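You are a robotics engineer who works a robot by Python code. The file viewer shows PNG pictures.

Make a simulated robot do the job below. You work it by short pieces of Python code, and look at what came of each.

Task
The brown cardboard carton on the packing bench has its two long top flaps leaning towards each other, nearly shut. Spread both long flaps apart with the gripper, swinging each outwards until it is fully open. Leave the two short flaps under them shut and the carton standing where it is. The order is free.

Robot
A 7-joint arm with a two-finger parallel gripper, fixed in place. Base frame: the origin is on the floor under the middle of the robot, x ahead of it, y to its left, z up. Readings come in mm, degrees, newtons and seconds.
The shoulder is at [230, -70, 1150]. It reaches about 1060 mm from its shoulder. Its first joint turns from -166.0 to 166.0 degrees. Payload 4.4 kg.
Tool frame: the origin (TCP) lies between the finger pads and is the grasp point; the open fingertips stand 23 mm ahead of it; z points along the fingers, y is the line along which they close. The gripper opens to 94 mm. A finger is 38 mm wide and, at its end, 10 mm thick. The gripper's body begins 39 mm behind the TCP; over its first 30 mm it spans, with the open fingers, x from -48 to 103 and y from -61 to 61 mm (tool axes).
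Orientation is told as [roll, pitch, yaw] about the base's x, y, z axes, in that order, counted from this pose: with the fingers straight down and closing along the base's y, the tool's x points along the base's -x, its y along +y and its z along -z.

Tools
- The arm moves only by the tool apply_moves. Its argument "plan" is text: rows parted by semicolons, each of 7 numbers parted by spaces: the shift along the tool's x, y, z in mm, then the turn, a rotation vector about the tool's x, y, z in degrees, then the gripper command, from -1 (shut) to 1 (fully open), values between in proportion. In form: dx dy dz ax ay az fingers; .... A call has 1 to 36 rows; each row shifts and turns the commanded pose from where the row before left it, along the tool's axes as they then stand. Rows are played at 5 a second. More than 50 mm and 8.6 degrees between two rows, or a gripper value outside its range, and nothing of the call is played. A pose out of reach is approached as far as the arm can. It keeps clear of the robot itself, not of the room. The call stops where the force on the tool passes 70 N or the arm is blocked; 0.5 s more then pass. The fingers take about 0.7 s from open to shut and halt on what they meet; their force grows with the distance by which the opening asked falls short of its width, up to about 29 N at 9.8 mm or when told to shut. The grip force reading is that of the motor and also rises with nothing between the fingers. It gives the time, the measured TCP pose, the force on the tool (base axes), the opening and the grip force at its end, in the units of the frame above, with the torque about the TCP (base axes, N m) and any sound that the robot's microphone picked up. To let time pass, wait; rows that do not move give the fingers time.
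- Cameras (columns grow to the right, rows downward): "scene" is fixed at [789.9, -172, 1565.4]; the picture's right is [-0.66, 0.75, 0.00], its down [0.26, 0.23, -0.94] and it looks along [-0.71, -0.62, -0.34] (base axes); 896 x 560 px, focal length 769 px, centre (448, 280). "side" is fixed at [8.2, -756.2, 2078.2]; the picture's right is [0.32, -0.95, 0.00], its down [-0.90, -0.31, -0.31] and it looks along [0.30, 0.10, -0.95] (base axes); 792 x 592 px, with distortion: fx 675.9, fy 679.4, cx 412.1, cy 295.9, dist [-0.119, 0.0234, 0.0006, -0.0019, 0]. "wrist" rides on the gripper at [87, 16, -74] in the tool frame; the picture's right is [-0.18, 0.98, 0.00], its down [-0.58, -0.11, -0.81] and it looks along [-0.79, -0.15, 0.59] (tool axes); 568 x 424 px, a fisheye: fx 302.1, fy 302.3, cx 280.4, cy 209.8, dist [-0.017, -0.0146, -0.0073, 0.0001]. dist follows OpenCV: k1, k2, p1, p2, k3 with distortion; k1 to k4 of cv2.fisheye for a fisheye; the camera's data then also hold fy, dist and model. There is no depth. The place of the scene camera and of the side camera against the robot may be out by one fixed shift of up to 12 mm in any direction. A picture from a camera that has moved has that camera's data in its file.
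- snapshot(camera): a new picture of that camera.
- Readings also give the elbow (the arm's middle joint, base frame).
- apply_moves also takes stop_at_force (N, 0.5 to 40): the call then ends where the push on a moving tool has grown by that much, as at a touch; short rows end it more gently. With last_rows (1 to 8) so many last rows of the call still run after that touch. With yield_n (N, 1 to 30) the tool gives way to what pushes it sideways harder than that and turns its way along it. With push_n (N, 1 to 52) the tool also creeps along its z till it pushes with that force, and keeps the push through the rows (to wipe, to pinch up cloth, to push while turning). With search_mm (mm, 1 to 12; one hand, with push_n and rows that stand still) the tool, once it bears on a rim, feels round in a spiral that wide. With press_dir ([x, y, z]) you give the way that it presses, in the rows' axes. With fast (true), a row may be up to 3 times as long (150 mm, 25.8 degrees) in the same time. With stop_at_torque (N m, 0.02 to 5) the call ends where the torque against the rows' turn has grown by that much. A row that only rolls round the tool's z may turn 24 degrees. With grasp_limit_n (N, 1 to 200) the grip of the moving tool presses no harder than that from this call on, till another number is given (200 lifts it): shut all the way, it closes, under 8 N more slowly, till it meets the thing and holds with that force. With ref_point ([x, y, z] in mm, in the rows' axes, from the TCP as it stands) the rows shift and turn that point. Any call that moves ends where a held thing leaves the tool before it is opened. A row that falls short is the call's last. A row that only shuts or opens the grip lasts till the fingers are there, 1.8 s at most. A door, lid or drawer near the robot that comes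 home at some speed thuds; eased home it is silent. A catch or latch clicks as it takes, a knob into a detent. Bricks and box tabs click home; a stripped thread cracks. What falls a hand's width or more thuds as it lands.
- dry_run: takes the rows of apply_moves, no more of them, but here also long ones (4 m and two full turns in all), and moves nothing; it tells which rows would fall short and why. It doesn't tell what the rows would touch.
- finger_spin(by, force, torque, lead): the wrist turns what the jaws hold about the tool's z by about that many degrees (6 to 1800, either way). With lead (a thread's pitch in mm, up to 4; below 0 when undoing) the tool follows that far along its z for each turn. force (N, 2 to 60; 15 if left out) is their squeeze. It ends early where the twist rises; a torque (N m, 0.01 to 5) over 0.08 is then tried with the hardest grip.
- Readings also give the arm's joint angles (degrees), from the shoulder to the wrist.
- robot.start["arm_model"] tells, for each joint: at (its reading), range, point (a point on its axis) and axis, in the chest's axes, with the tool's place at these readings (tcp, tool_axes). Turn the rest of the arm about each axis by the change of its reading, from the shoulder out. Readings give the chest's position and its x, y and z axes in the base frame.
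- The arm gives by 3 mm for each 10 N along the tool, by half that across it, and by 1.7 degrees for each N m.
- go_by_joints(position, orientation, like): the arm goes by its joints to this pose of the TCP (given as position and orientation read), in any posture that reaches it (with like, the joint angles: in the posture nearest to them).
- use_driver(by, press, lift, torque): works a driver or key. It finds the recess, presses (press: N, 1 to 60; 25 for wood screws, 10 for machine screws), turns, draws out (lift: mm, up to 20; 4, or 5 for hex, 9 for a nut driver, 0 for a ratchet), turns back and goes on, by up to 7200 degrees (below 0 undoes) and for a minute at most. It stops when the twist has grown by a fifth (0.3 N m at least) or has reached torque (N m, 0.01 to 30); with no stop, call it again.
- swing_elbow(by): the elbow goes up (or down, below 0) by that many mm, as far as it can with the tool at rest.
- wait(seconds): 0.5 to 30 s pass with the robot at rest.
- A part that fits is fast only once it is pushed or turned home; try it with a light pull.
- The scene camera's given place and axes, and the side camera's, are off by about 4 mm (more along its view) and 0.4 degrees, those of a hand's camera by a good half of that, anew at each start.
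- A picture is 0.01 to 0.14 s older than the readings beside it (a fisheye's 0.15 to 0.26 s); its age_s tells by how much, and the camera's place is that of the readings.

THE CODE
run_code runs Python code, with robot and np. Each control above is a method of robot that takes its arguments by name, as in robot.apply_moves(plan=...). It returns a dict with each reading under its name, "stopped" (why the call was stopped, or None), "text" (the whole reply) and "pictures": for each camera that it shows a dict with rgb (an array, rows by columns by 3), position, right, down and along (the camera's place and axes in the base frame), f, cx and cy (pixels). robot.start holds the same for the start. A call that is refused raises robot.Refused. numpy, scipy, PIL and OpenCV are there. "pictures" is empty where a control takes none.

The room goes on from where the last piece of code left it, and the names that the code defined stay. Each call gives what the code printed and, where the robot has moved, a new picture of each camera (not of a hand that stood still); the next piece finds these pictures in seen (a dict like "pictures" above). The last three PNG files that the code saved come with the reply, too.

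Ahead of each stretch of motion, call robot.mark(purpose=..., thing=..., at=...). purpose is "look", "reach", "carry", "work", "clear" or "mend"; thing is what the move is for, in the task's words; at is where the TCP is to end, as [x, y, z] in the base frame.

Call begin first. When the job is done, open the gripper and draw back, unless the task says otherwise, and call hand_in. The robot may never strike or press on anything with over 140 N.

Request:
begin()

```text
The code runs in /workdir/runs/start0.
time: 0.0
position: [-132.6, -467.8, 1381.3]
orientation: [0.0, 0.0, 0.0]
contact_force: [0.3, -0.2, 0.6]
torque: [0.01, 0.01, 0.01]
grip_width: 93.8
finger_force: 0.1
joint angles: [126.3, 10.3, -7.1, 91.4, 1.3, 78.3, -133.6]
elbow: [154.2, -167.1, 1601.9]
chest position: [231.0, 0.5, 1150.4]
chest axes: [[1.0, -0.0002, -0.0005], [0.0002, 1.0, 0.0008], [0.0005, -0.0008, 1.0]]
at 0 s; pictures: scene, wrist, side
```

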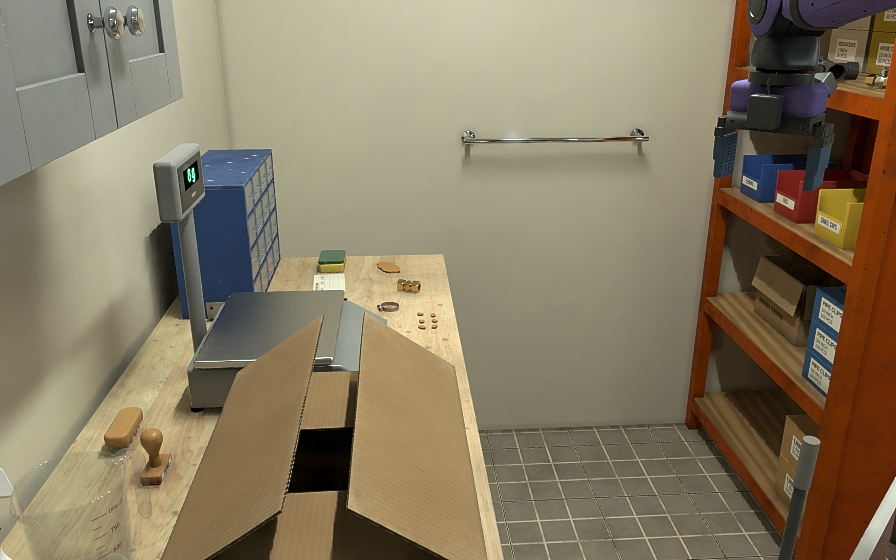

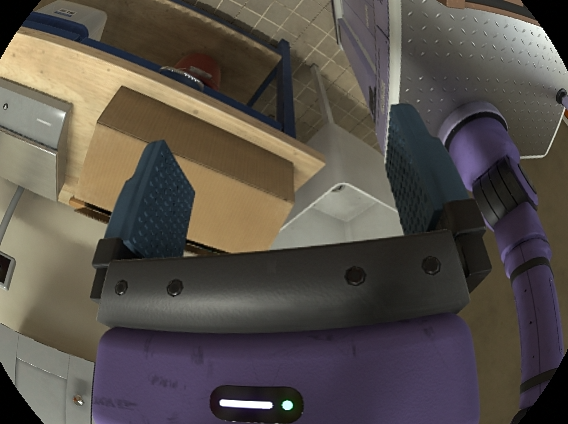

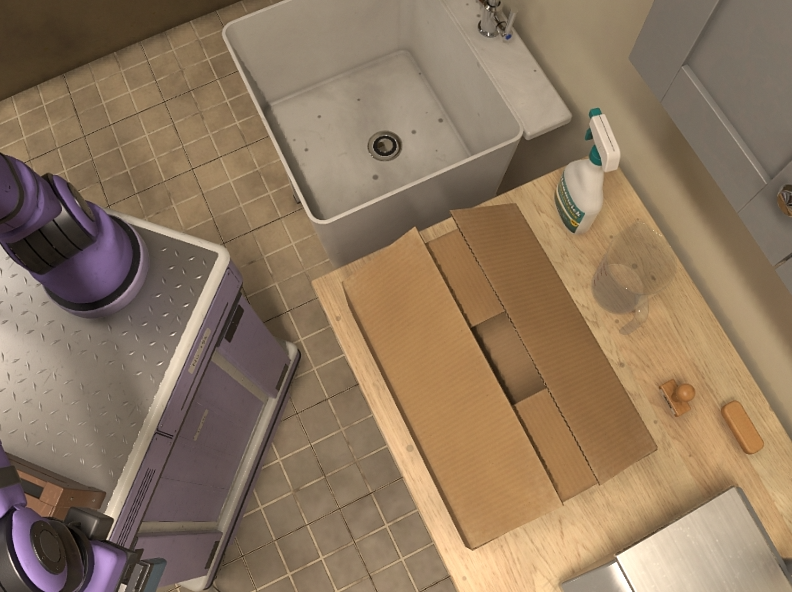

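```python
import numpy as np, cv2
from PIL import Image
s=robot.start
print(s.keys())
for k,v in s.items():
    if k not in('pictures',): print(k, v)
for n,p in s['pictures'].items():
    print(n,{k:v for k,v in p.items() if k!='rgb'})
    Image.fromarray(p['rgb']).save(f'{n}0.png')
```

```text
dict_keys(['stopped', 'text', 'time', 'position', 'orientation', 'contact_force', 'torque', 'grip_width', 'finger_force', 'joint angles', 'elbow', 'chest position', 'chest axes', 'pictures', 'arm_model'])
stopped None
text time: 0.0
position: [-132.6, -467.8, 1381.3]
orientation: [0.0, 0.0, 0.0]
contact_force: [0.3, -0.2, 0.6]
torque: [0.01, 0.01, 0.01]
grip_width: 93.8
finger_force: 0.1
joint angles: [126.3, 10.3, -7.1, 91.4, 1.3, 78.3, -133.6]
elbow: [154.2, -167.1, 1601.9]
chest position: [231.0, 0.5, 1150.4]
chest axes: [[1.0, -0.0002, -0.0005], [0.0002, 1.0, 0.0008], [0.0005, -0.0008, 1.0]]
time 0.0
position [-132.6, -467.8, 1381.3]
orientation [0.0, 0.0, 0.0]
contact_force [0.3, -0.2, 0.6]
torque [0.01, 0.01, 0.01]
grip_width 93.8
finger_force 0.1
joint angles [126.3, 10.3, -7.1, 91.4, 1.3, 78.3, -133.6]
elbow [154.2, -167.1, 1601.9]
chest position [231.0, 0.5, 1150.4]
chest axes [[1.0, -0.0002, -0.0005], [0.0002, 1.0, 0.0008], [0.0005, -0.0008, 1.0]]
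arm_model {'at': [126.33, 10.32, -7.11, 91.44, 1.3, 78.33, -133.57], 'range': [[-164.0, 164.0], [-84.0, 118.0], [-147.0, 147.0], [2.0, 147.0], [-164.0, 164.0], [-115.0, 115.0], [-172.0, 172.0]], 'point': [[-0.5, -69.2, -159.5], [-0.6, -69.1, 0.5], [-15.5, -89.2, 138.1], [-78.6, -165.9, 451.9], [-173.1, -266.6, 466.1], [-363.0, -466.1, 409.3], [-363.0, -466.2, 339.3]], 'axis': [[0.0005, -0.0008, -1.0], [0.8057, -0.5924, 0.0008], [-0.1066, -0.1435, 0.9839], [0.7274, -0.6859, -0.0213], [-0.675, -0.7096, -0.2021], [0.7244, -0.6894, 0.0009], [0.0005, -0.0008, -1.0]], 'slides': [False, False, False, False, False, False, False], 'tcp': [-362.9, -466.3, 232.3], 'tool_axes': [[-1.0, 0.0002, -0.0005], [0.0002, 1.0, -0.0008], [0.0005, -0.0008, -1.0]]}
scene {'position': array([ 789.9, -172. , 1565.4]), 'right': array([-0.6588,  0.7524,  0.    ]), 'down': array([ 0.2592,  0.227 , -0.9388]), 'along': array([-0.7063, -0.6184, -0.3445]), 'f': 769.3, 'cx': 448.0, 'cy': 280.0, 'age_s': 0.061}
wrist {'position': array([-219.2, -453.5, 1454. ]), 'right': array([1.840e-01, 9.829e-01, 6.000e-04]), 'down': array([ 0.5819, -0.1094,  0.8058]), 'along': array([ 0.7921, -0.148 , -0.5922]), 'f': 302.1, 'cx': 280.4, 'cy': 209.8, 'fy': 302.3, 'dist': array([-0.017 , -0.0146, -0.0073,  0.0001]), 'model': 'fisheye', 'age_s': 0.21}
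side {'position': array([   8.2, -756.2, 2078.2]), 'right': array([ 0.3222, -0.9467,  0.    ]), 'down': array([-0.8988, -0.3059, -0.3139]), 'along': array([ 0.2972,  0.1011, -0.9494]), 'f': 675.9, 'cx': 412.1, 'cy': 295.9, 'fy': 679.4, 'dist': array([-0.119 ,  0.0234,  0.0006, -0.0019,  0.    ]), 'model': 'radial', 'age_s': 0.051}
at 0 s; pictures: scene0.png, wrist0.png, side0.png
```

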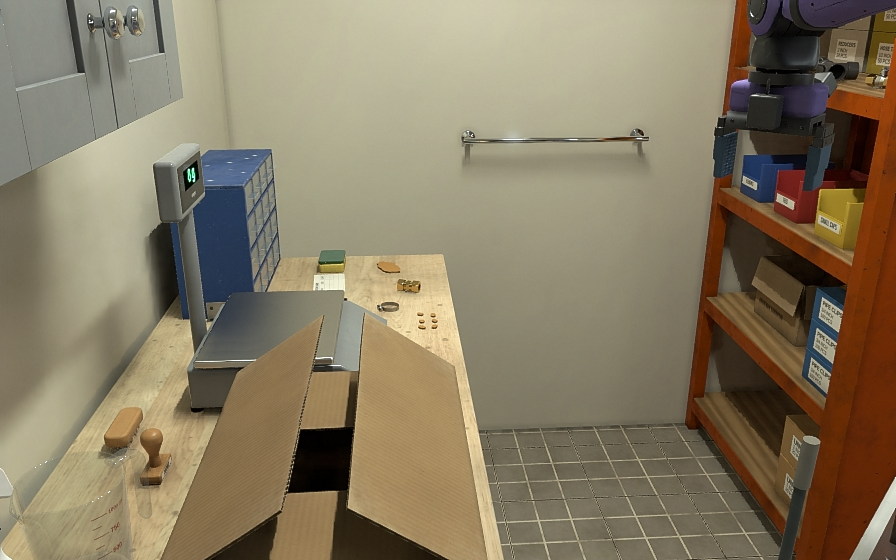

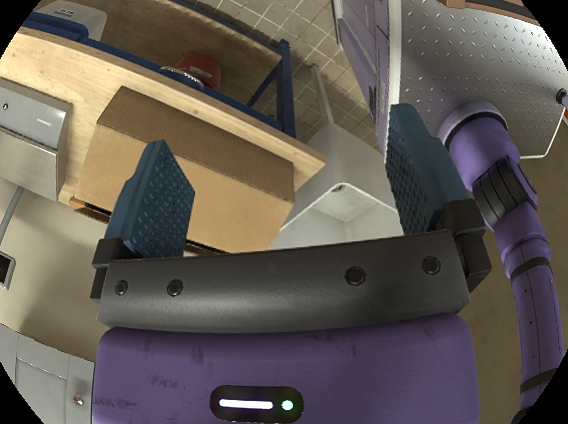

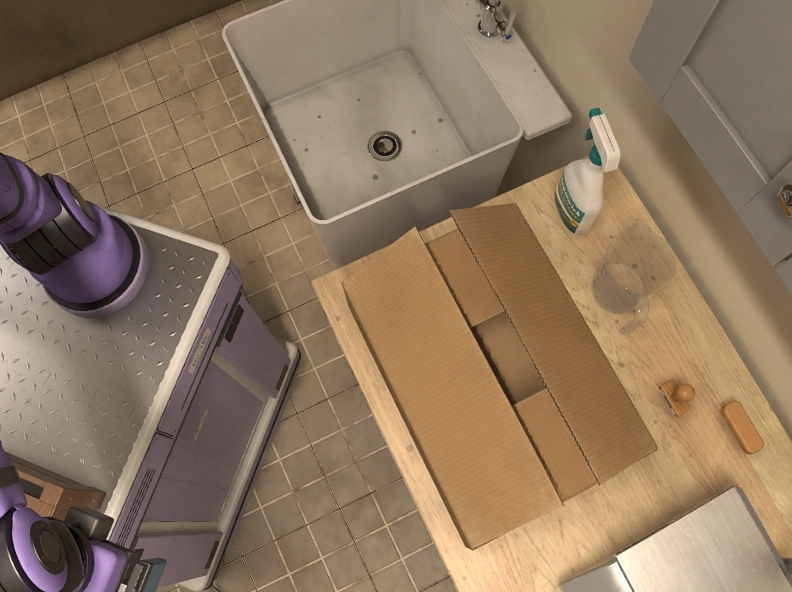

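```python
P0=s['pictures']
def crop(p,box,sc,name,grid=20):
    im=Image.fromarray(p['rgb'] if isinstance(p,dict) else p).crop(box)
    im=im.resize((im.width*sc,im.height*sc),Image.BICUBIC)
    a=np.array(im)
    for x in range((box[0]//grid+1)*grid,box[2],grid):
        X=int((x-box[0]+0.5)*sc); cv2.line(a,(X,0),(X,8),(255,255,0),1); cv2.putText(a,str(x),(X-12,20),0,0.35,(255,255,0),1)
    for y in range((box[1]//grid+1)*grid,box[3],grid):
        Y=int((y-box[1]+0.5)*sc); cv2.line(a,(0,Y),(8,Y),(255,255,0),1); cv2.putText(a,str(y),(10,Y+4),0,0.35,(255,255,0),1)
    Image.fromarray(a).save(name)
crop(P0['scene'],(150,290,510,560),4,'a.png')
crop(P0['side'],(320,180,680,570),3,'b.png')
crop(P0['wrist'],(40,60,340,280),4,'c.png')
```

```text
at 0 s; pictures: a.png, b.png, c.png
```

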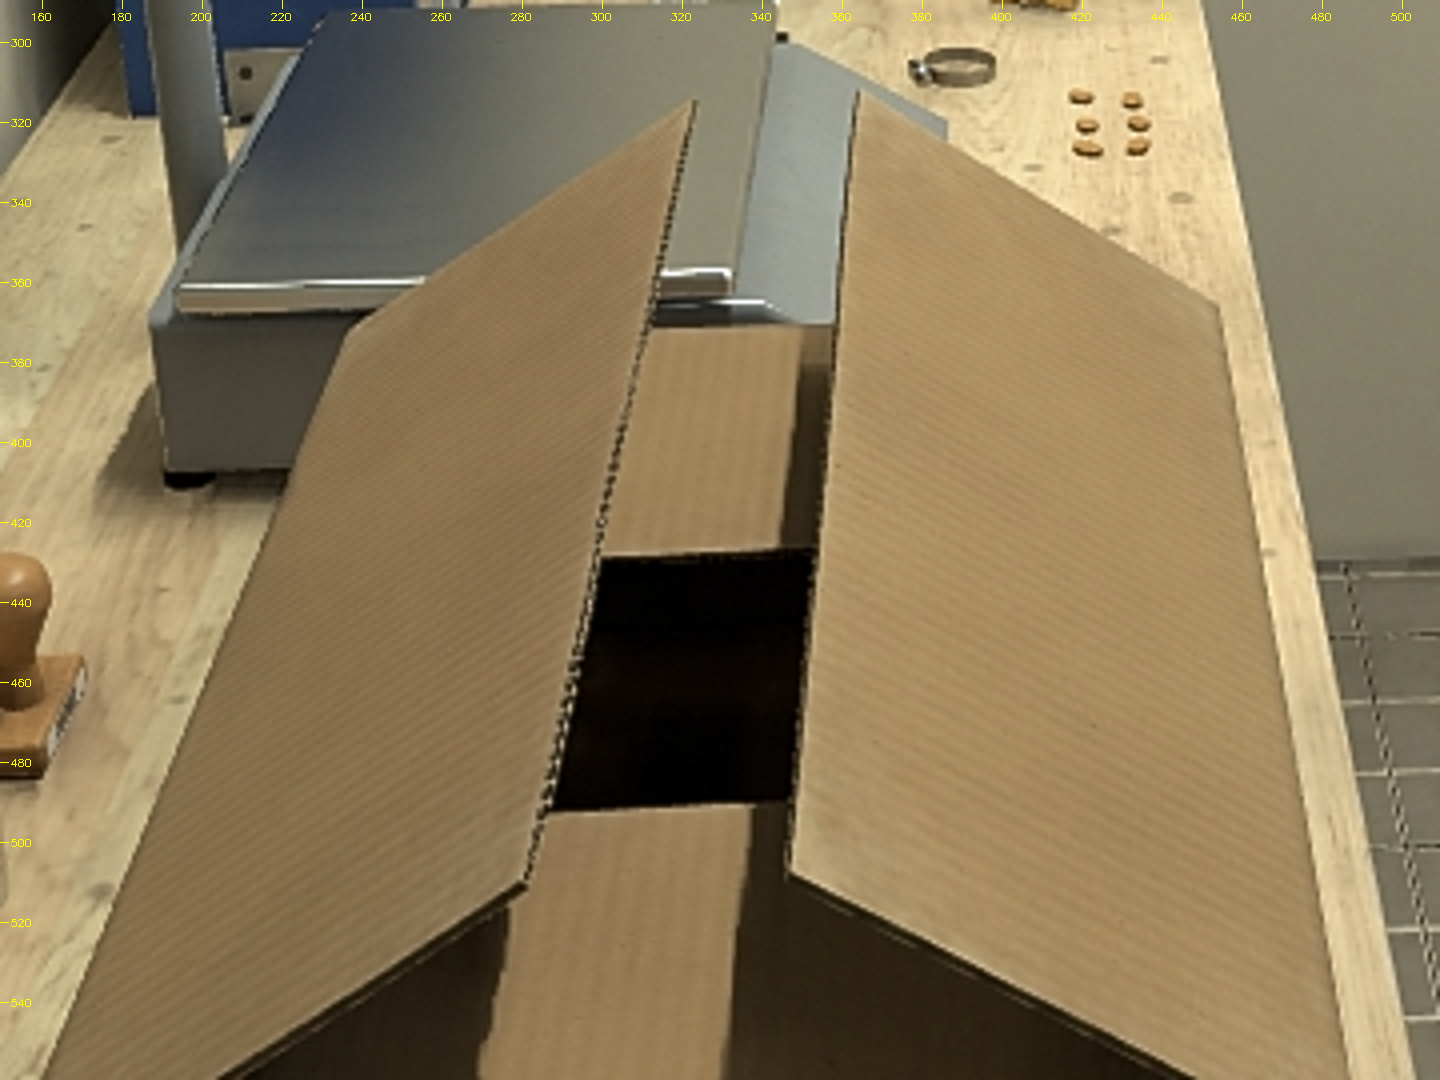

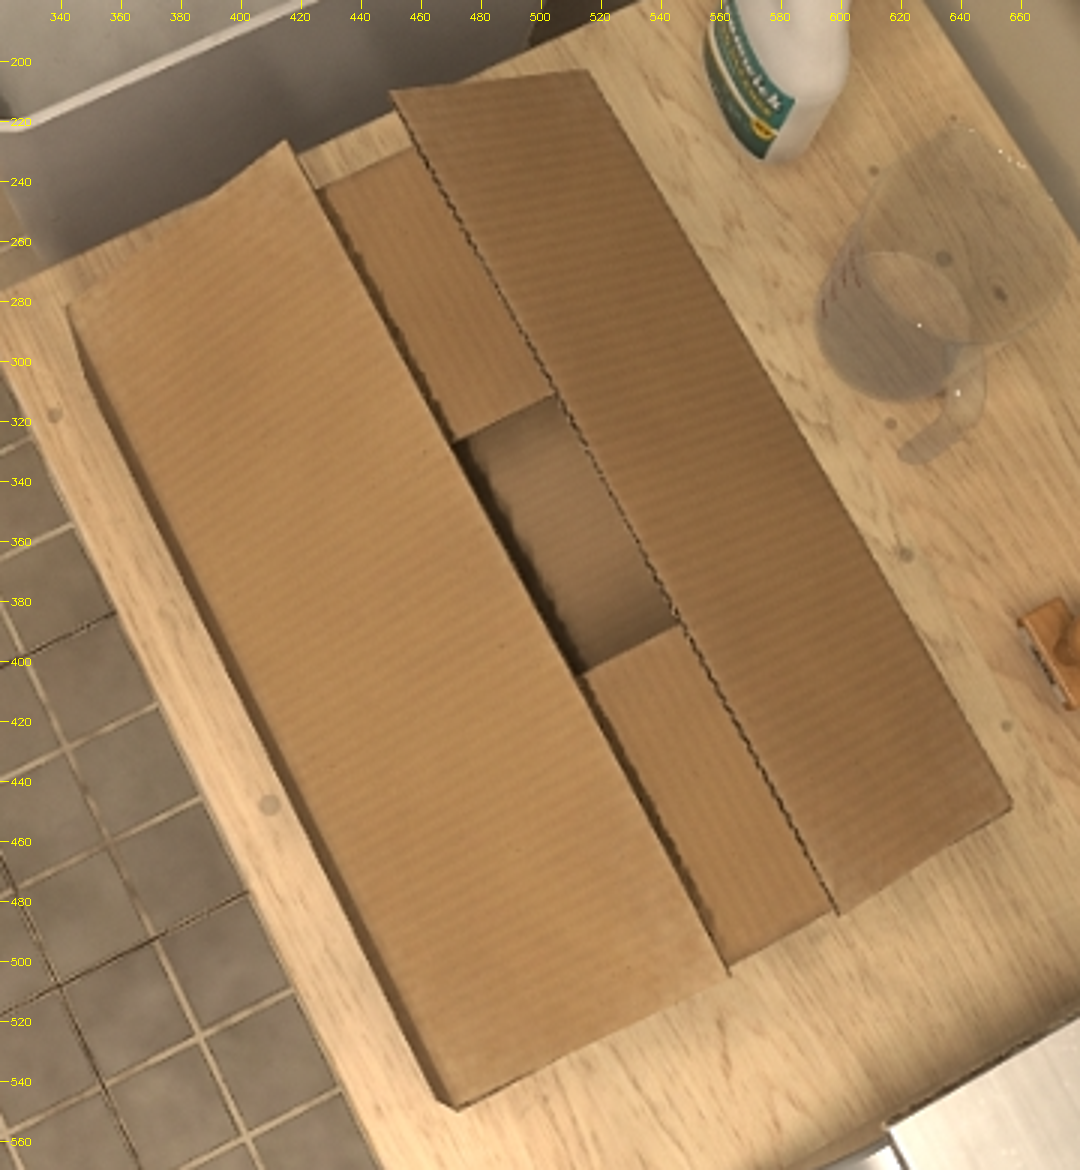

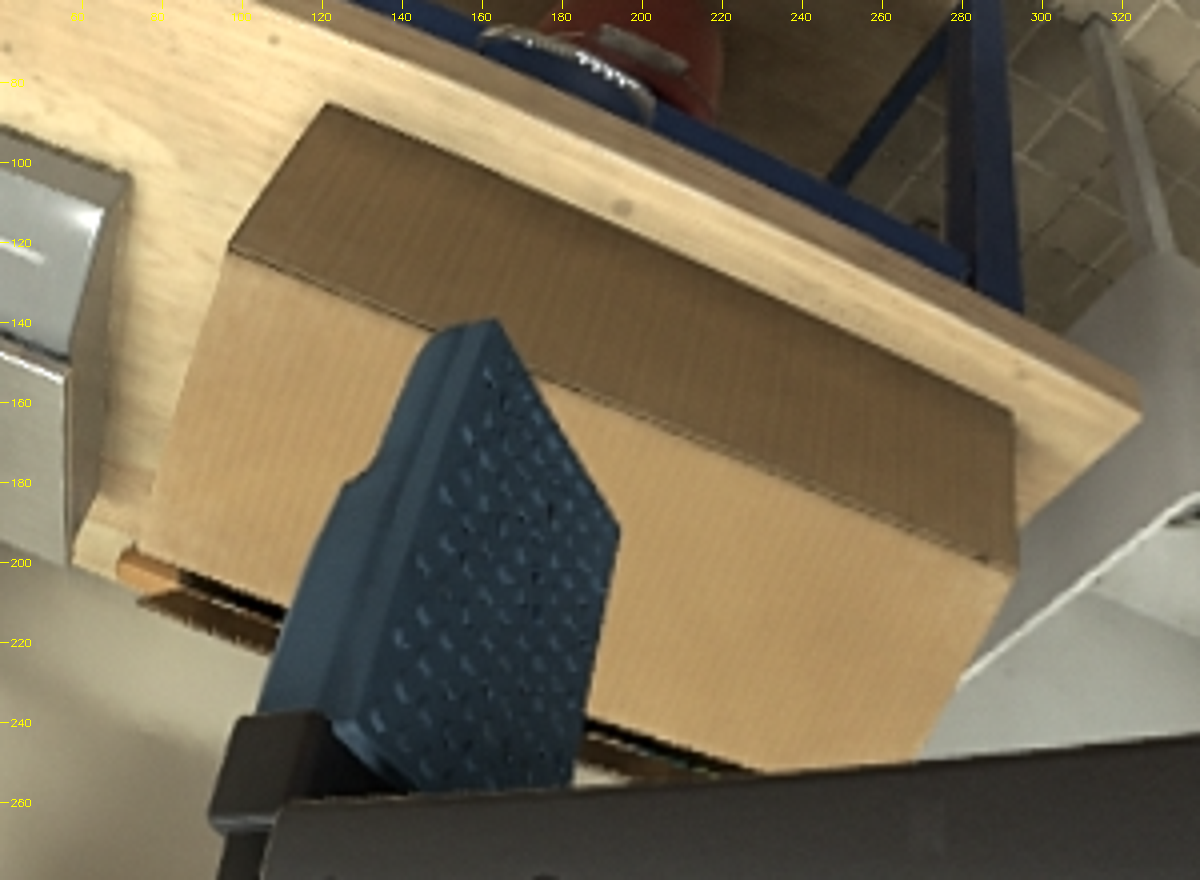

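```python
def Kof(p): return np.array([[p['f'],0,p['cx']],[0,p.get('fy',p['f']),p['cy']],[0,0,1.]])
def Rof(p): return np.array([p['right'],p['down'],p['along']])
def ray(p,uv):
    uv=np.array(uv,float).reshape(1,1,2); K=Kof(p)
    if p.get('model')=='fisheye': x=cv2.fisheye.undistortPoints(uv,K,np.array(p['dist'],float).reshape(4,1))[0,0]
    elif 'dist' in p: x=cv2.undistortPoints(uv,K,np.array(p['dist'],float))[0,0]
    else: x=np.array([(uv[0,0,0]-p['cx'])/p['f'],(uv[0,0,1]-p['cy'])/p['f']])
    d=Rof(p).T@np.array([x[0],x[1],1.]); return np.array(p['position'],float),d/np.linalg.norm(d)
def proj(p,X):
    X=np.atleast_2d(np.array(X,float)); c=(X-p['position'])@Rof(p).T; K=Kof(p)
    if p.get('model')=='fisheye':
        r=np.hypot(c[:,0],c[:,1]); th=np.arctan2(r,c[:,2]); k=p['dist']
        td=th*(1+k[0]*th**2+k[1]*th**4+k[2]*th**6+k[3]*th**8)
        return np.c_[K[0,0]*td*c[:,0]/r+K[0,2],K[1,1]*td*c[:,1]/r+K[1,2]]
    d=np.array(p['dist'],float) if 'dist' in p else np.zeros(5)
    return cv2.projectPoints(c.reshape(-1,1,3),np.zeros(3),np.zeros(3),K,d)[0].reshape(-1,2)
def tri(obs):
    A=np.zeros((3,3));b=np.zeros(3);rs=[ray(p,uv) for p,uv in obs]
    for o,d in rs:
        M=np.eye(3)-np.outer(d,d);A+=M;b+=M@o
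    X=np.linalg.solve(A,b)
    return X,[round(float(np.linalg.norm(np.cross(X-o,d))),1) for o,d in rs]
def onz(p,uv,z):
    o,d=ray(p,uv); return o+d*(z-o[2])/d[2]
np.set_printoptions(precision=1,suppress=True)
sc,sd,wr=P0['scene'],P0['side'],P0['wrist']
OBS={
'A far tip':[(sc,(364.5,312)),(sd,(563.2,504.5)),(wr,(73.3,195.8))],
'B far tip':[(sc,(323.5,314.5)),(sd,(598.8,484.5)),(wr,(73.8,210))],
'A near tip':[(sc,(347,508)),(sd,(415.5,226.5))],
'B near tip':[(sc,(281.3,510)),(sd,(449.8,209.8))],
'A far hinge':[(sc,(453.8,365.8)),(sd,(471.8,549.5)),(wr,(96.8,121))],
'B far hinge':[(sc,(237.5,371)),(sd,(656.8,448.2))],
'A near hinge':[(sd,(341.8,282.2)),(wr,(293.8,202.5))],
'A far bottom':[(sd,(464.5,545)),(wr,(121.5,85.3))],
'bench corner':[(sd,(312.5,281)),(wr,(325,163))],
}
T={}
for k,o in OBS.items():
    T[k],e=tri(o); print(k,T[k],e, tri(o[:2])[0])
```

```text
A far tip [  89.5 -945.5 1131.9] [3.5, 0.6, 3.9] [  89.5 -946.1 1135.1]
B far tip [ 132.  -986.1 1130.6] [3.3, 1.8, 3.6] [ 131.2 -987.2 1132.7]
A near tip [ 411.6 -624.6 1131.6] [0.1, 0.1] [ 411.6 -624.6 1131.6]
B near tip [ 454.1 -665.6 1133.3] [0.4, 0.4] [ 454.1 -665.6 1133.3]
A far hinge [  -5.1 -852.9 1039. ] [4.6, 1.7, 5.4] [  -5.5 -854.8 1042.3]
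B far hinge [  222.8 -1081.6  1044.4] [1.9, 1.9] [  222.8 -1081.6  1044.4]
A near hinge [ 321.9 -525.6 1031.7] [2.3, 2.3] [ 321.9 -525.6 1031.7]
A far bottom [  -4.1 -852.3  902.1] [1.5, 1.5] [  -4.1 -852.3  902.1]
bench corner [ 348.  -442.5  892.6] [2.3, 2.3] [ 348.  -442.5  892.6]
at 0 s; pictures: none, as the robot has not moved
```

```python
crop(P0['side'],(530,0,792,470),3,'a.png')
crop(P0['scene'],(0,380,220,560),5,'b.png')
crop(P0['scene'],(0,0,300,340),3,'c.png')
tips=[tri(OBS[k][:2])[0] for k in ['A far tip','B far tip','A near tip','B near tip']]
C=np.mean(tips,0); C[2]=0
U=(tips[2]+tips[3]-tips[0]-tips[1]);U[2]=0;print(np.linalg.norm(U)/2);U/=np.linalg.norm(U)
V=np.array([U[1],-U[0],0]);Z=np.array([0,0,1.])
print(C,np.degrees(np.arctan2(U[1],U[0])))
def loc(X): X=np.array(X)-C; return np.array([X@U,X@V,X[2]])
def wld(u,v,z): return C+u*U+v*V+z*Z
for k in OBS: print(k,loc(tri(OBS[k][:2])[0]))
print('shoulder',loc([230,-70,1150]),'tcp',loc(s['position']))
for n,uv in dict(jugbase=(618,287),jugbaseL=(593,290),bottlebase=(575,222),stamp=(675,400),wall1=(625,175),wall2=(790,425)).items():
    print(n,loc(onz(sd,uv,900)))
```

```text
455.3937679447938
[ 271.6 -805.9    0. ] 44.91584205103573
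A far tip [-227.9  -29.3 1135.1]
B far tip [-227.5   29.3 1132.7]
A near tip [ 227.1  -29.5 1131.6]
B near tip [ 228.3   29.5 1133.3]
A far hinge [-230.8 -161.  1042.3]
B far hinge [-229.3  160.8 1044.4]
A near hinge [ 233.5 -162.9 1031.7]
A far bottom [-228.  -161.8  902.1]
bench corner [ 310.6 -203.4  892.6]
shoulder [ 490.1 -550.5 1150. ] tcp [ -47.5 -524.8 1381.3]
jugbase [ 44.7 303.5 900. ]
jugbaseL [ 60.5 257.7 900. ]
bottlebase [194.1 297.5 900. ]
stamp [-183.3  286.6  900. ]
wall1 [238.  441.5 900. ]
wall2 [-320.6  455.6  900. ]
at 0 s; pictures: a.png, b.png, c.png
```

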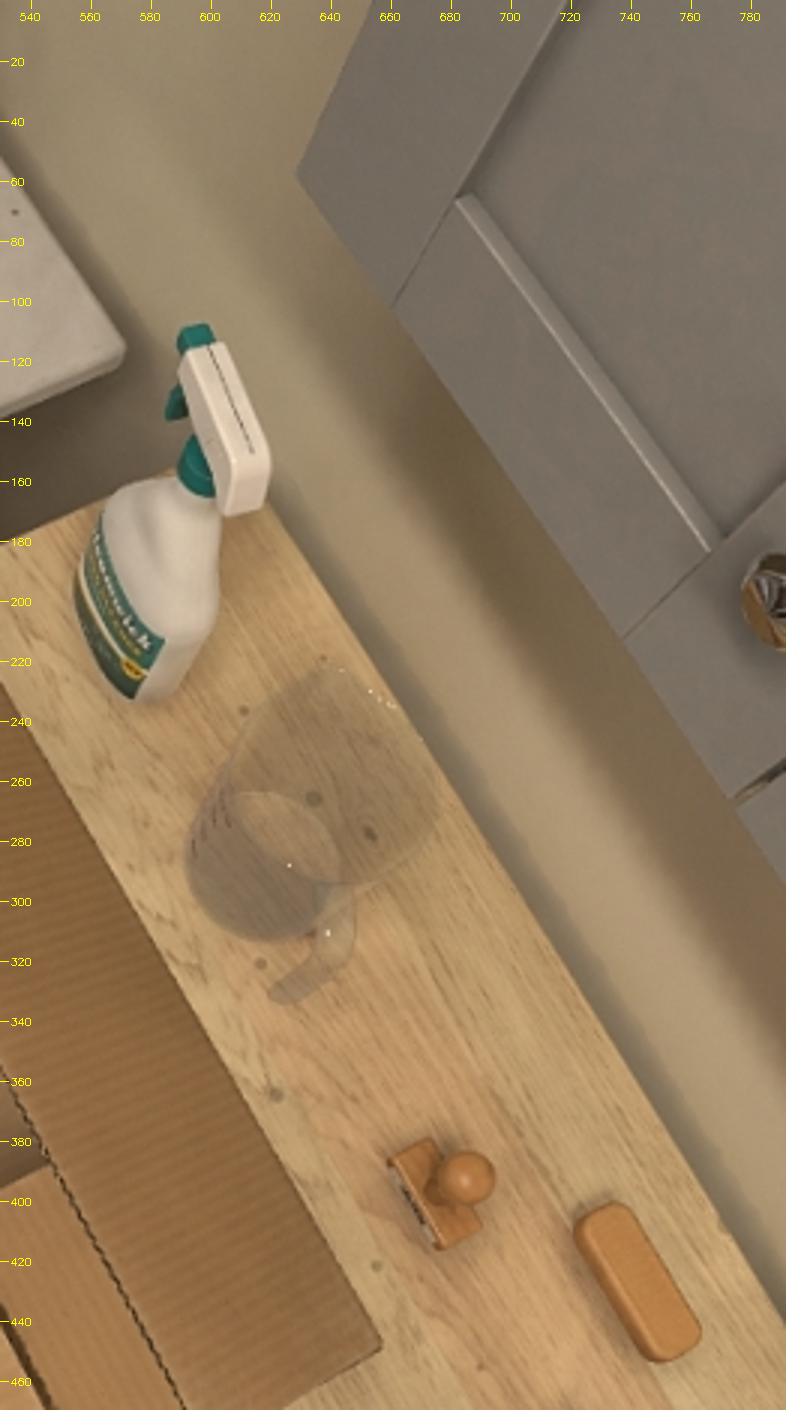

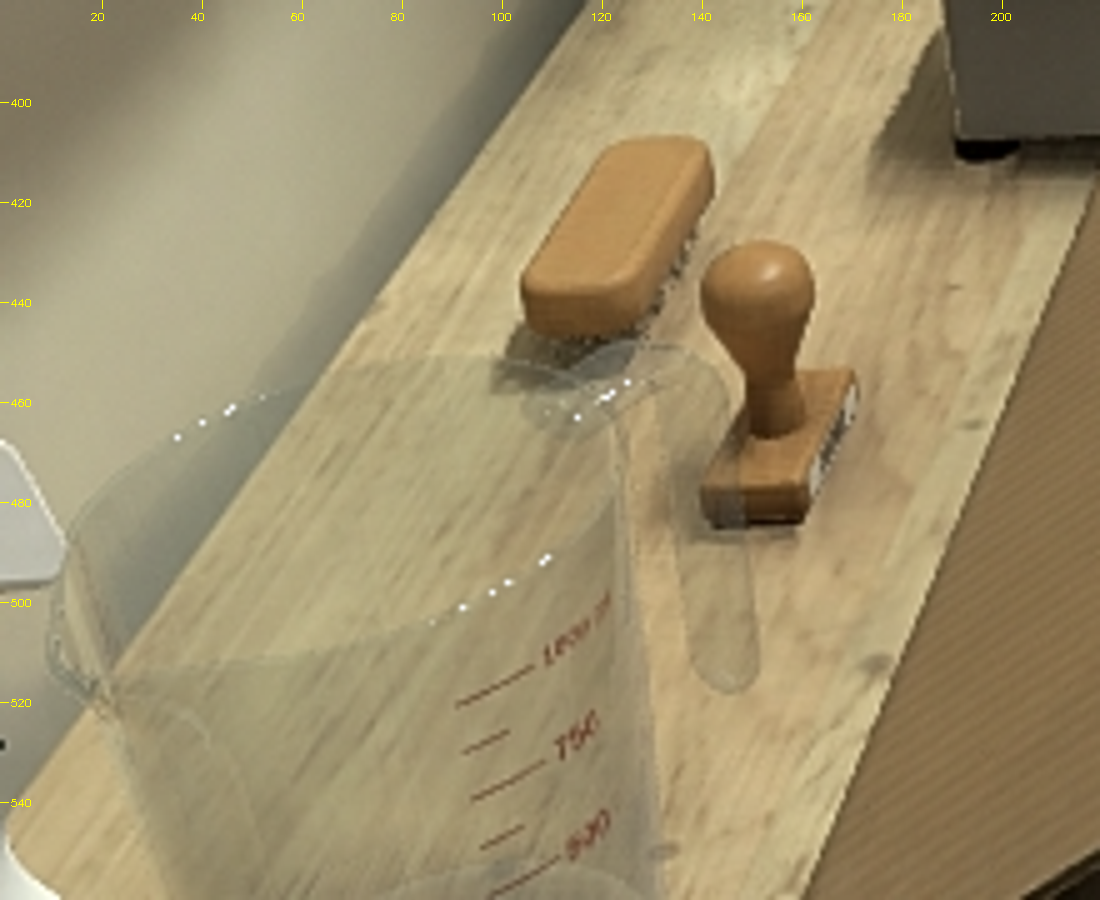

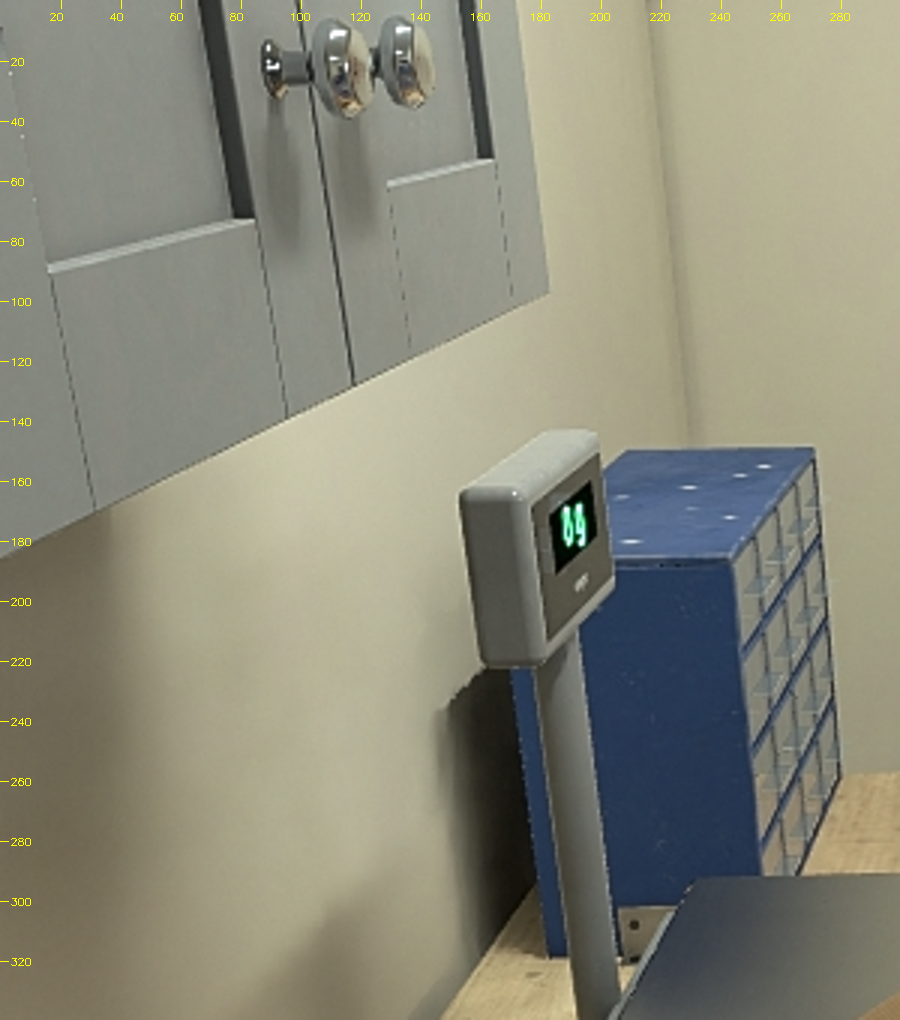

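```python
O2={'cab stile1':[(sc,(31.2,169.8)),(sd,(660.5,101.3))],'cab stile2':[(sc,(95.5,138.8)),(sd,(737.5,212))],'cab gap':[(sc,(117.5,127.8)),(sd,(774.5,266))],
'knob':[(sc,(114,22)),(sd,(790,200))],'jugtop':[(sc,(67,482)),(sd,(640,258))],'bottle head rear':[(sc,(2,468)),(sd,(607,158))],'bottle head rear low':[(sc,(12,490)),(sd,(604,170))],
'stamp knob':[(sc,(151,438)),(sd,(685,392))],'jug handle end':[(sc,(145,514)),(sd,(622,331))],'short far':[(sc,(325,427.5)),(sd,(530,396))],'short near':[(sc,(318,491)),(sd,(488,319))]}
for k,o in O2.items():
    X,e=tri(o);print(k,loc(X),e)
# overlay
def poly(a,p,pts,col,sc_=1,off=(0,0)):
    q=(proj(p,pts)-off+0.5)*sc_
    cv2.polylines(a,[np.round(q*16).astype(np.int32)],False,col,1,cv2.LINE_AA,4)
def circ(u,v,z,r): return [wld(u+r*np.cos(t),v+r*np.sin(t),z) for t in np.linspace(0,2*np.pi,40)]
for n,p in (('a',sc),('b',sd)):
    a=cv2.resize(p['rgb'],None,fx=2,fy=2,interpolation=cv2.INTER_CUBIC)
    poly(a,p,circ(44,302,900,47),(255,0,0),2);poly(a,p,circ(44,302,1065,56),(255,0,0),2)
    for ang in (150,165,180):
        v=161-161*np.cos(np.radians(ang));z=1042+161*np.sin(np.radians(ang))
        poly(a,p,[wld(-228,161,1042)]+[wld(u,v,z) for u in np.linspace(-228,228,10)]+[wld(228,161,1042)],(0,255,0),2)
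    Image.fromarray(a).save(n+'.png')
for z in (900,950,1000,1050,1100,1150):
    print(z,loc(onz(sd,(555,195),z)),loc(onz(sd,(566,165),z)),loc(onz(sd,(585,211),z)),loc(onz(sd,(589,153),z)),loc(onz(sd,(590,118),z)))
```

```text
cab stile1 [ 128.2  237.6 1424.3] [0.1, 0.1]
cab stile2 [ -28.1  238.2 1424.4] [0.1, 0.1]
cab gap [ -98.7  238.6 1425. ] [0.0, 0.0]
knob [ -61.5  212.1 1540.5] [1.3, 1.3]
jugtop [  47.1  299.5 1048.5] [1.4, 1.4]
bottle head rear [ 189.   284.5 1162. ] [0.3, 0.3]
bottle head rear low [ 183.   283.8 1134. ] [0.1, 0.1]
stamp knob [-177.8  282.3  966.6] [1.3, 1.3]
jug handle end [-35.  251.1 940.6] [2.0, 2.0]
short far [ -70.    21.7 1039.2] [1.2, 1.2]
short near [  68.4   19.4 1039.7] [2.8, 2.8]
900 [260.7 291.4 900. ] [308.3 345.  900. ] [205.6 327.2 900. ] [311.7 401.4 900. ] [380.8 446.6 900. ]
950 [243.2 269.7 950. ] [288.8 321.  950. ] [190.4 304.  950. ] [292. 375. 950.] [358.2 418.2 950. ]
1000 [ 225.7  247.9 1000. ] [ 269.3  297.  1000. ] [ 175.3  280.7 1000. ] [ 272.4  348.6 1000. ] [ 335.6  389.9 1000. ]
1050 [ 208.2  226.2 1050. ] [ 249.8  272.9 1050. ] [ 160.1  257.4 1050. ] [ 252.7  322.2 1050. ] [ 313.1  361.6 1050. ]
1100 [ 190.7  204.4 1100. ] [ 230.2  248.9 1100. ] [ 145.   234.2 1100. ] [ 233.1  295.7 1100. ] [ 290.5  333.2 1100. ]
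1150 [ 173.2  182.7 1150. ] [ 210.7  224.9 1150. ] [ 129.8  210.9 1150. ] [ 213.4  269.3 1150. ] [ 267.9  304.9 1150. ]
at 0 s; pictures: a.png, b.png
```

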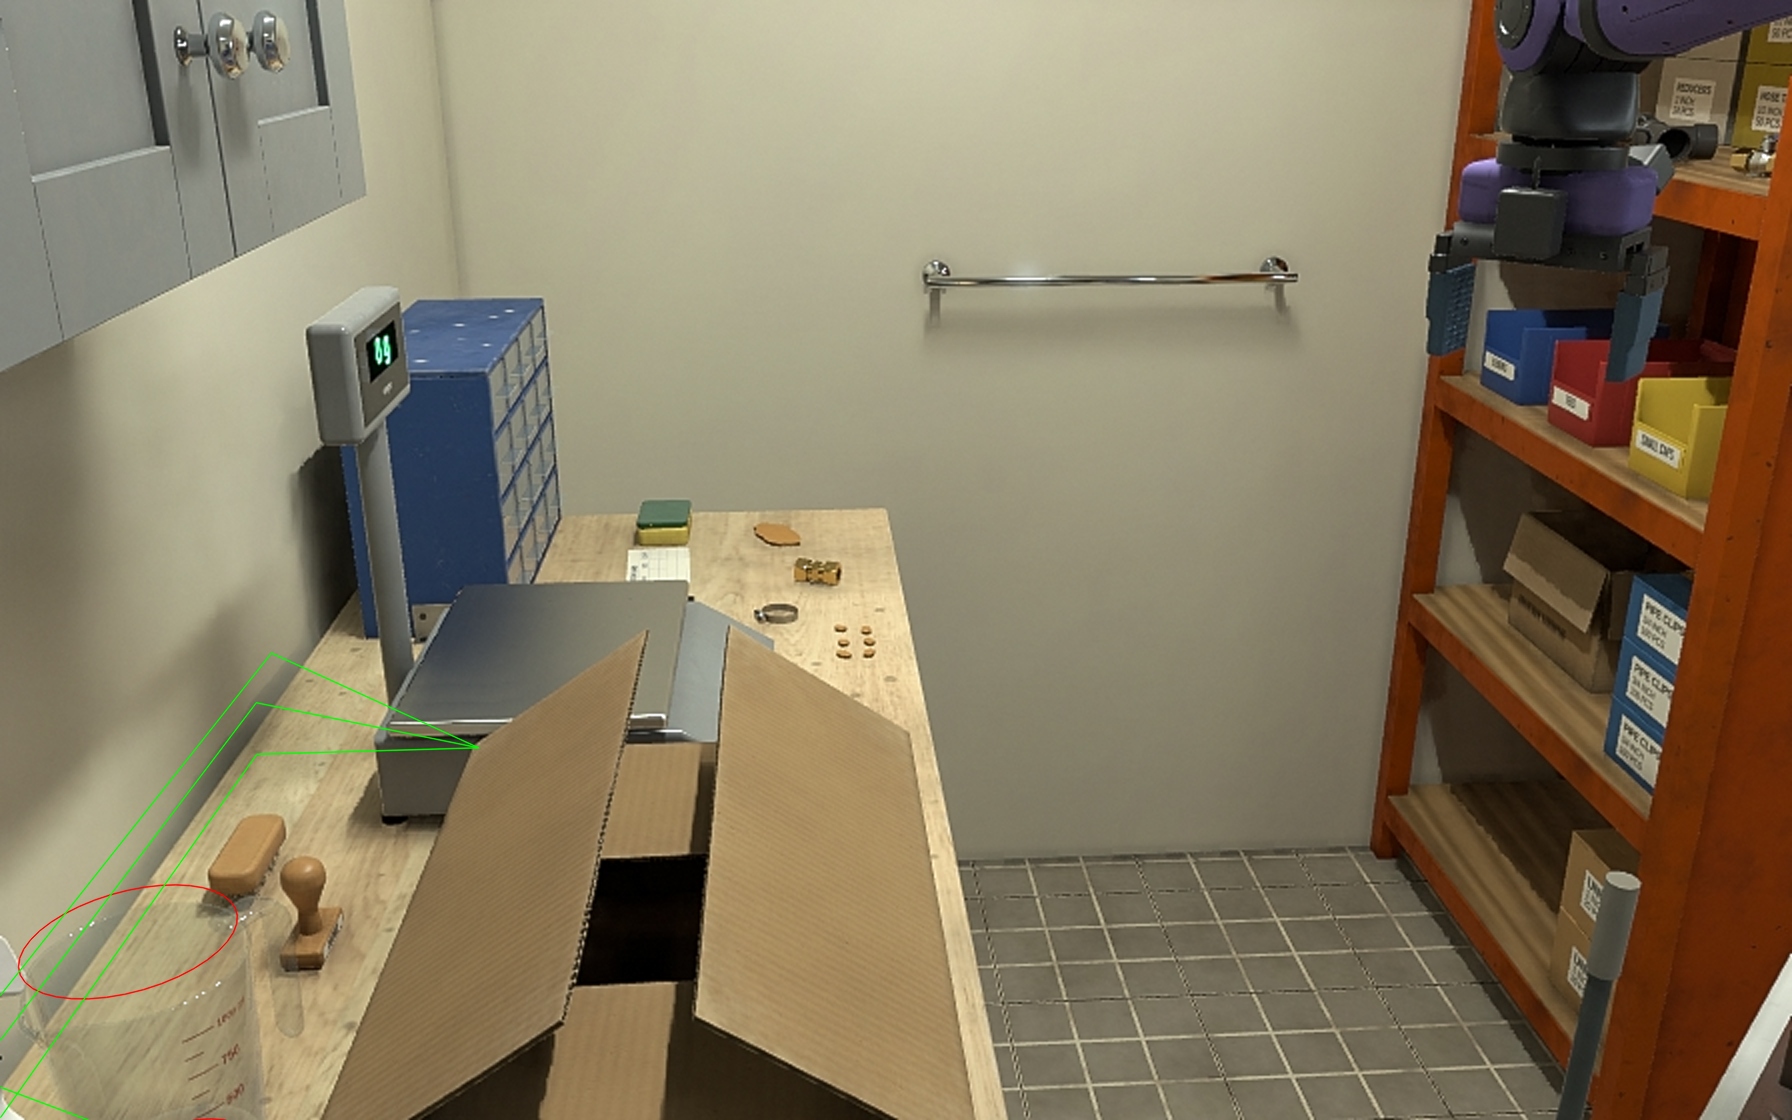

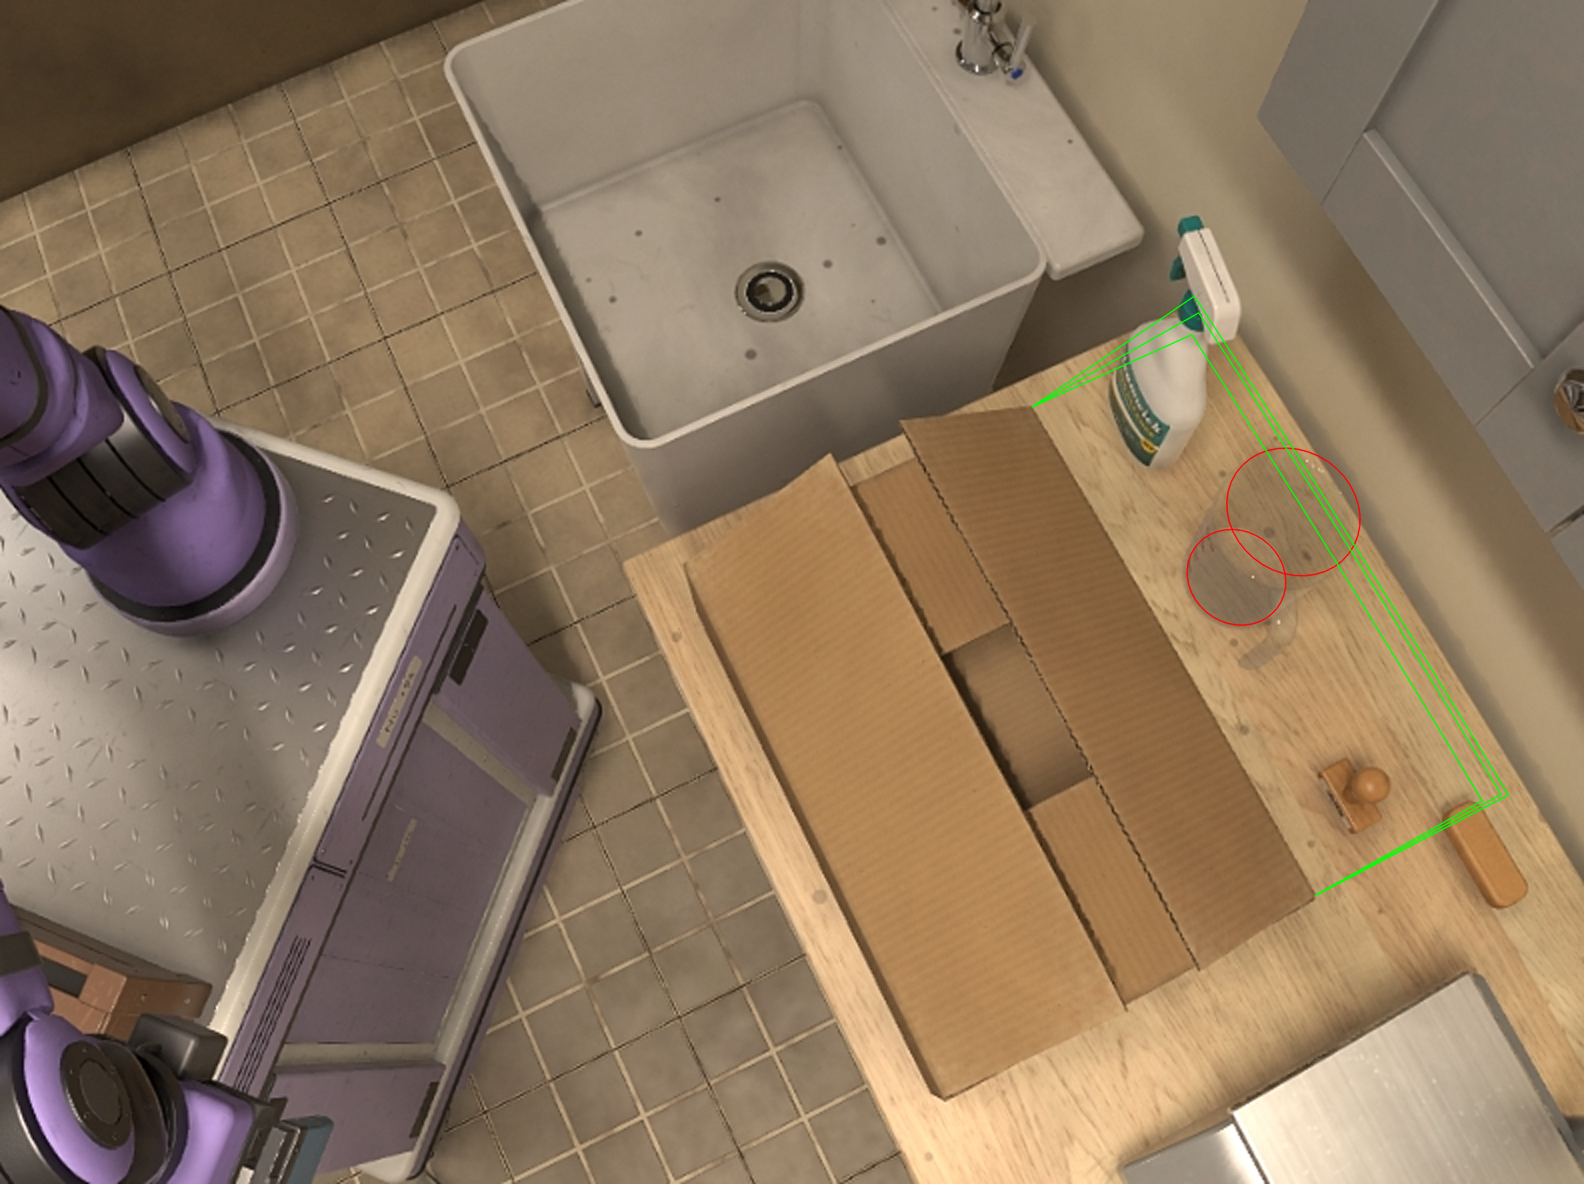

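```python
from scipy.spatial.transform import Rotation as Ro, Slerp
R0=np.diag([-1.,1,-1])
def Rread(o): return Ro.from_euler('xyz',o,degrees=True).as_matrix()@R0
def Rtool(lean):
    # lean>0: wrist leans to +v (wall), fingers point to -v
    a=np.radians(lean); z=-(np.cos(a)*Z+np.sin(a)*V); x=-U; return np.c_[x,np.cross(z,x),z]
cur=dict(p=np.array(s['position'],float),R=Rread(s['orientation']))
def rows(poses,p=None,R=None):
    p=cur['p'] if p is None else p; R=cur['R'] if R is None else R; out=[]
    for q,Q,g in poses:
        d=R.T@(q-p); r=Ro.from_matrix(R.T@Q).as_rotvec(degrees=True)
        out.append(' '.join(f'{x:.3f}' for x in [*d,*r,g])); p,R=q,Q
    return '; '.join(out)
def go(poses,**kw):
    r=robot.apply_moves(plan=rows(poses),**kw)
    cur['p']=np.array(r['position'],float);cur['R']=Rread(r['orientation'])
    print(r['text']);print('local',loc(cur['p']),'aim',loc(poses[-1][0]));return r
HZ,HV,L=1042,161,161
def push_pose(side,th,phi,depth,u,back=0):
    # side -1: flap A (robot side), +1: flap B. th flap angle, phi hand axis angle (both from shut, opening outward)
    t,f=np.radians(th),np.radians(phi)
    e=np.array([-np.cos(t),np.sin(t)]); h=np.array([-np.cos(f),np.sin(f)]); n=np.array([np.sin(f),np.cos(f)])
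    if phi>=th: corner=L*e-depth*h
    else: corner=(L-depth)*e
    tcp=corner-(12+back)*n+23*h
    return wld(u,side*(HV+tcp[0]),HZ+tcp[1]),Rtool(side*(phi-90)),-1
def bez(P,t):
    P=[np.array(x,float) for x in P]
    while len(P)>1: P=[(1-t)*a+t*b for a,b in zip(P[:-1],P[1:])]
    return P[0]
def path(P,Ra,Rb,n,g0=-1,g1=-1):
    ts=np.linspace(0,1,400);pts=np.array([bez(P,t) for t in ts]);al=np.r_[0,np.cumsum(np.linalg.norm(np.diff(pts,axis=0),axis=1))]
    sl=Slerp([0,1],Ro.from_matrix([Ra,Rb]));out=[]
    for i in range(1,n+1):
        x=i/n;w=x*x*(3-2*x)
        out.append((bez(P,np.interp(w*al[-1],al,ts)),sl(w).as_matrix(),g1 if x>0.2 else g0))
    return out
UA=10
for th,d in ((35,42),(50,38),(70,34),(90,32),(120,32),(150,32),(180,32)):
    print(th,loc(push_pose(-1,th,82,d,UA)[0]))
app=path([cur['p'],wld(0,-200,1385),wld(UA,15,1350),wld(UA,6,1195)],cur['R'],Rtool(8),20,1,-1)
print(max(np.linalg.norm(a[0]-b[0]) for a,b in zip(app[:-1],app[1:])))
test=app[3::4]+[push_pose(-1,th,82,35,UA) for th in (35,60,90,120,150,180)]+[(wld(UA,-200,1260),Rtool(0),-1)]+[push_pose(1,th,ph,35,30) for th,ph in ((35,50),(60,55),(90,60),(110,60),(133,60))]
print(robot.dry_run(plan=rows(test))['text'])
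```

```text
35 [  10.   -19.9 1113.9]
50 [  10.   -47.7 1148.8]
70 [  10.   -95.6 1180.7]
90 [  10.  -145.9 1192.1]
120 [  10.  -210.4 1174.8]
150 [  10.  -257.6 1127.6]
180 [  10.  -274.9 1063.1]
46.561573916435286
every row is in reach
at 0 s; pictures: scene, wrist, side
```

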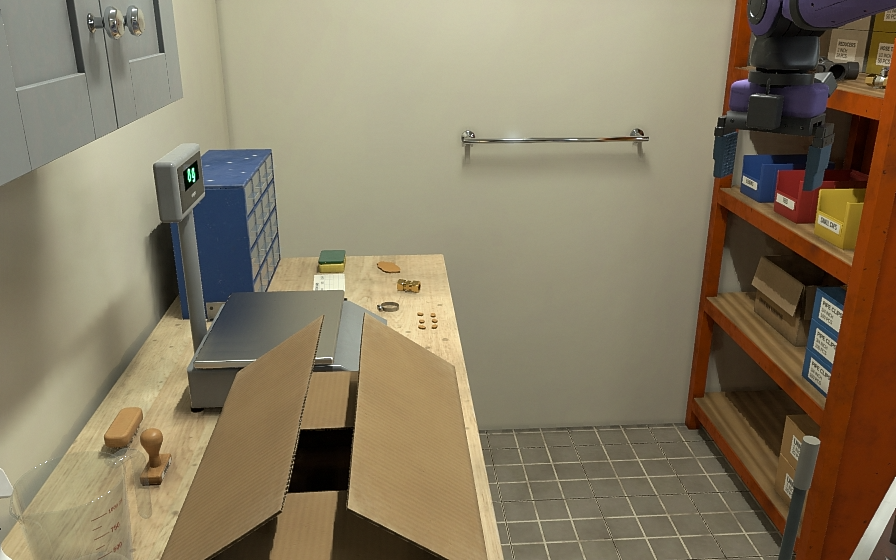

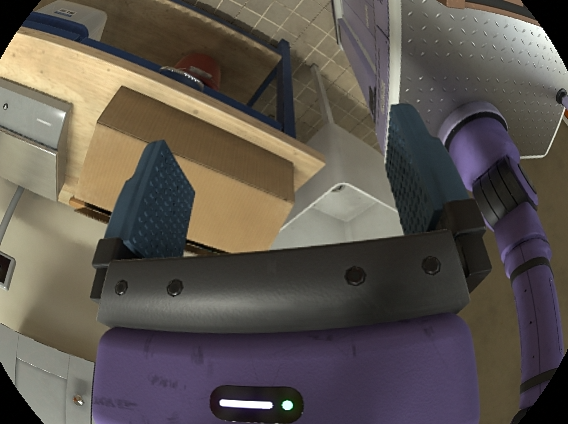

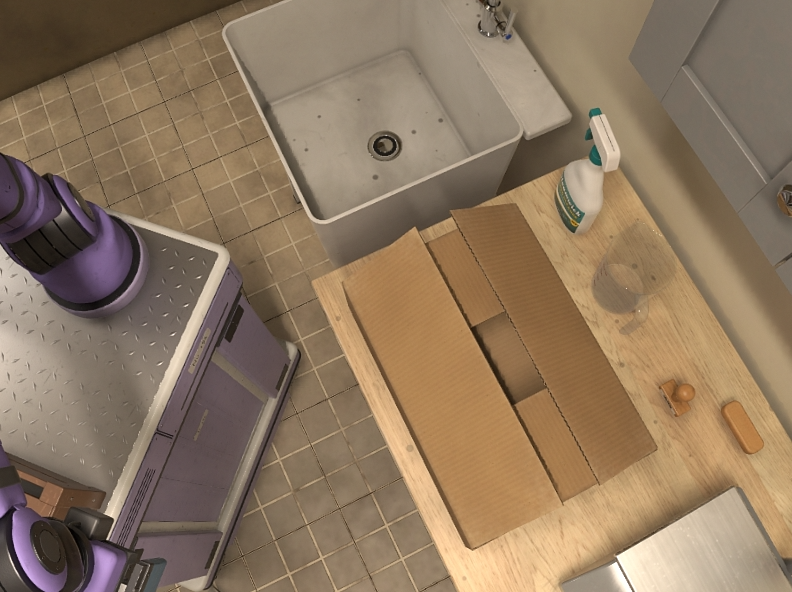

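```python
robot.mark(purpose='reach',thing='long flap on the robot side',at=[float(x) for x in app[-1][0]])
r=go(app)
```

```text
time: 5.1
position: [283.6, -803.5, 1195.1]
orientation: [8.1, 0.0, 44.8]
contact_force: [-0.3, 0.2, -0.1]
torque: [0.01, -0.01, 0.02]
grip_width: 0.0
finger_force: 22.8
joint angles: [90.1, 43.0, 10.3, 66.0, -12.2, 78.2, -123.7]
elbow: [237.3, -418.7, 1461.4]
joints allow a turn about the tool's z of: [330.0, -60.0]
chest position: [231.7, -1.6, 1148.9]
chest axes: [[1.0, 0.0, -0.0008], [0.0, 1.0, 0.0014], [0.0008, -0.0014, 1.0]]
local [  10.2    6.8 1195.1] aim [  10.    6. 1195.]
at 5 s; pictures: scene, wrist, side
```

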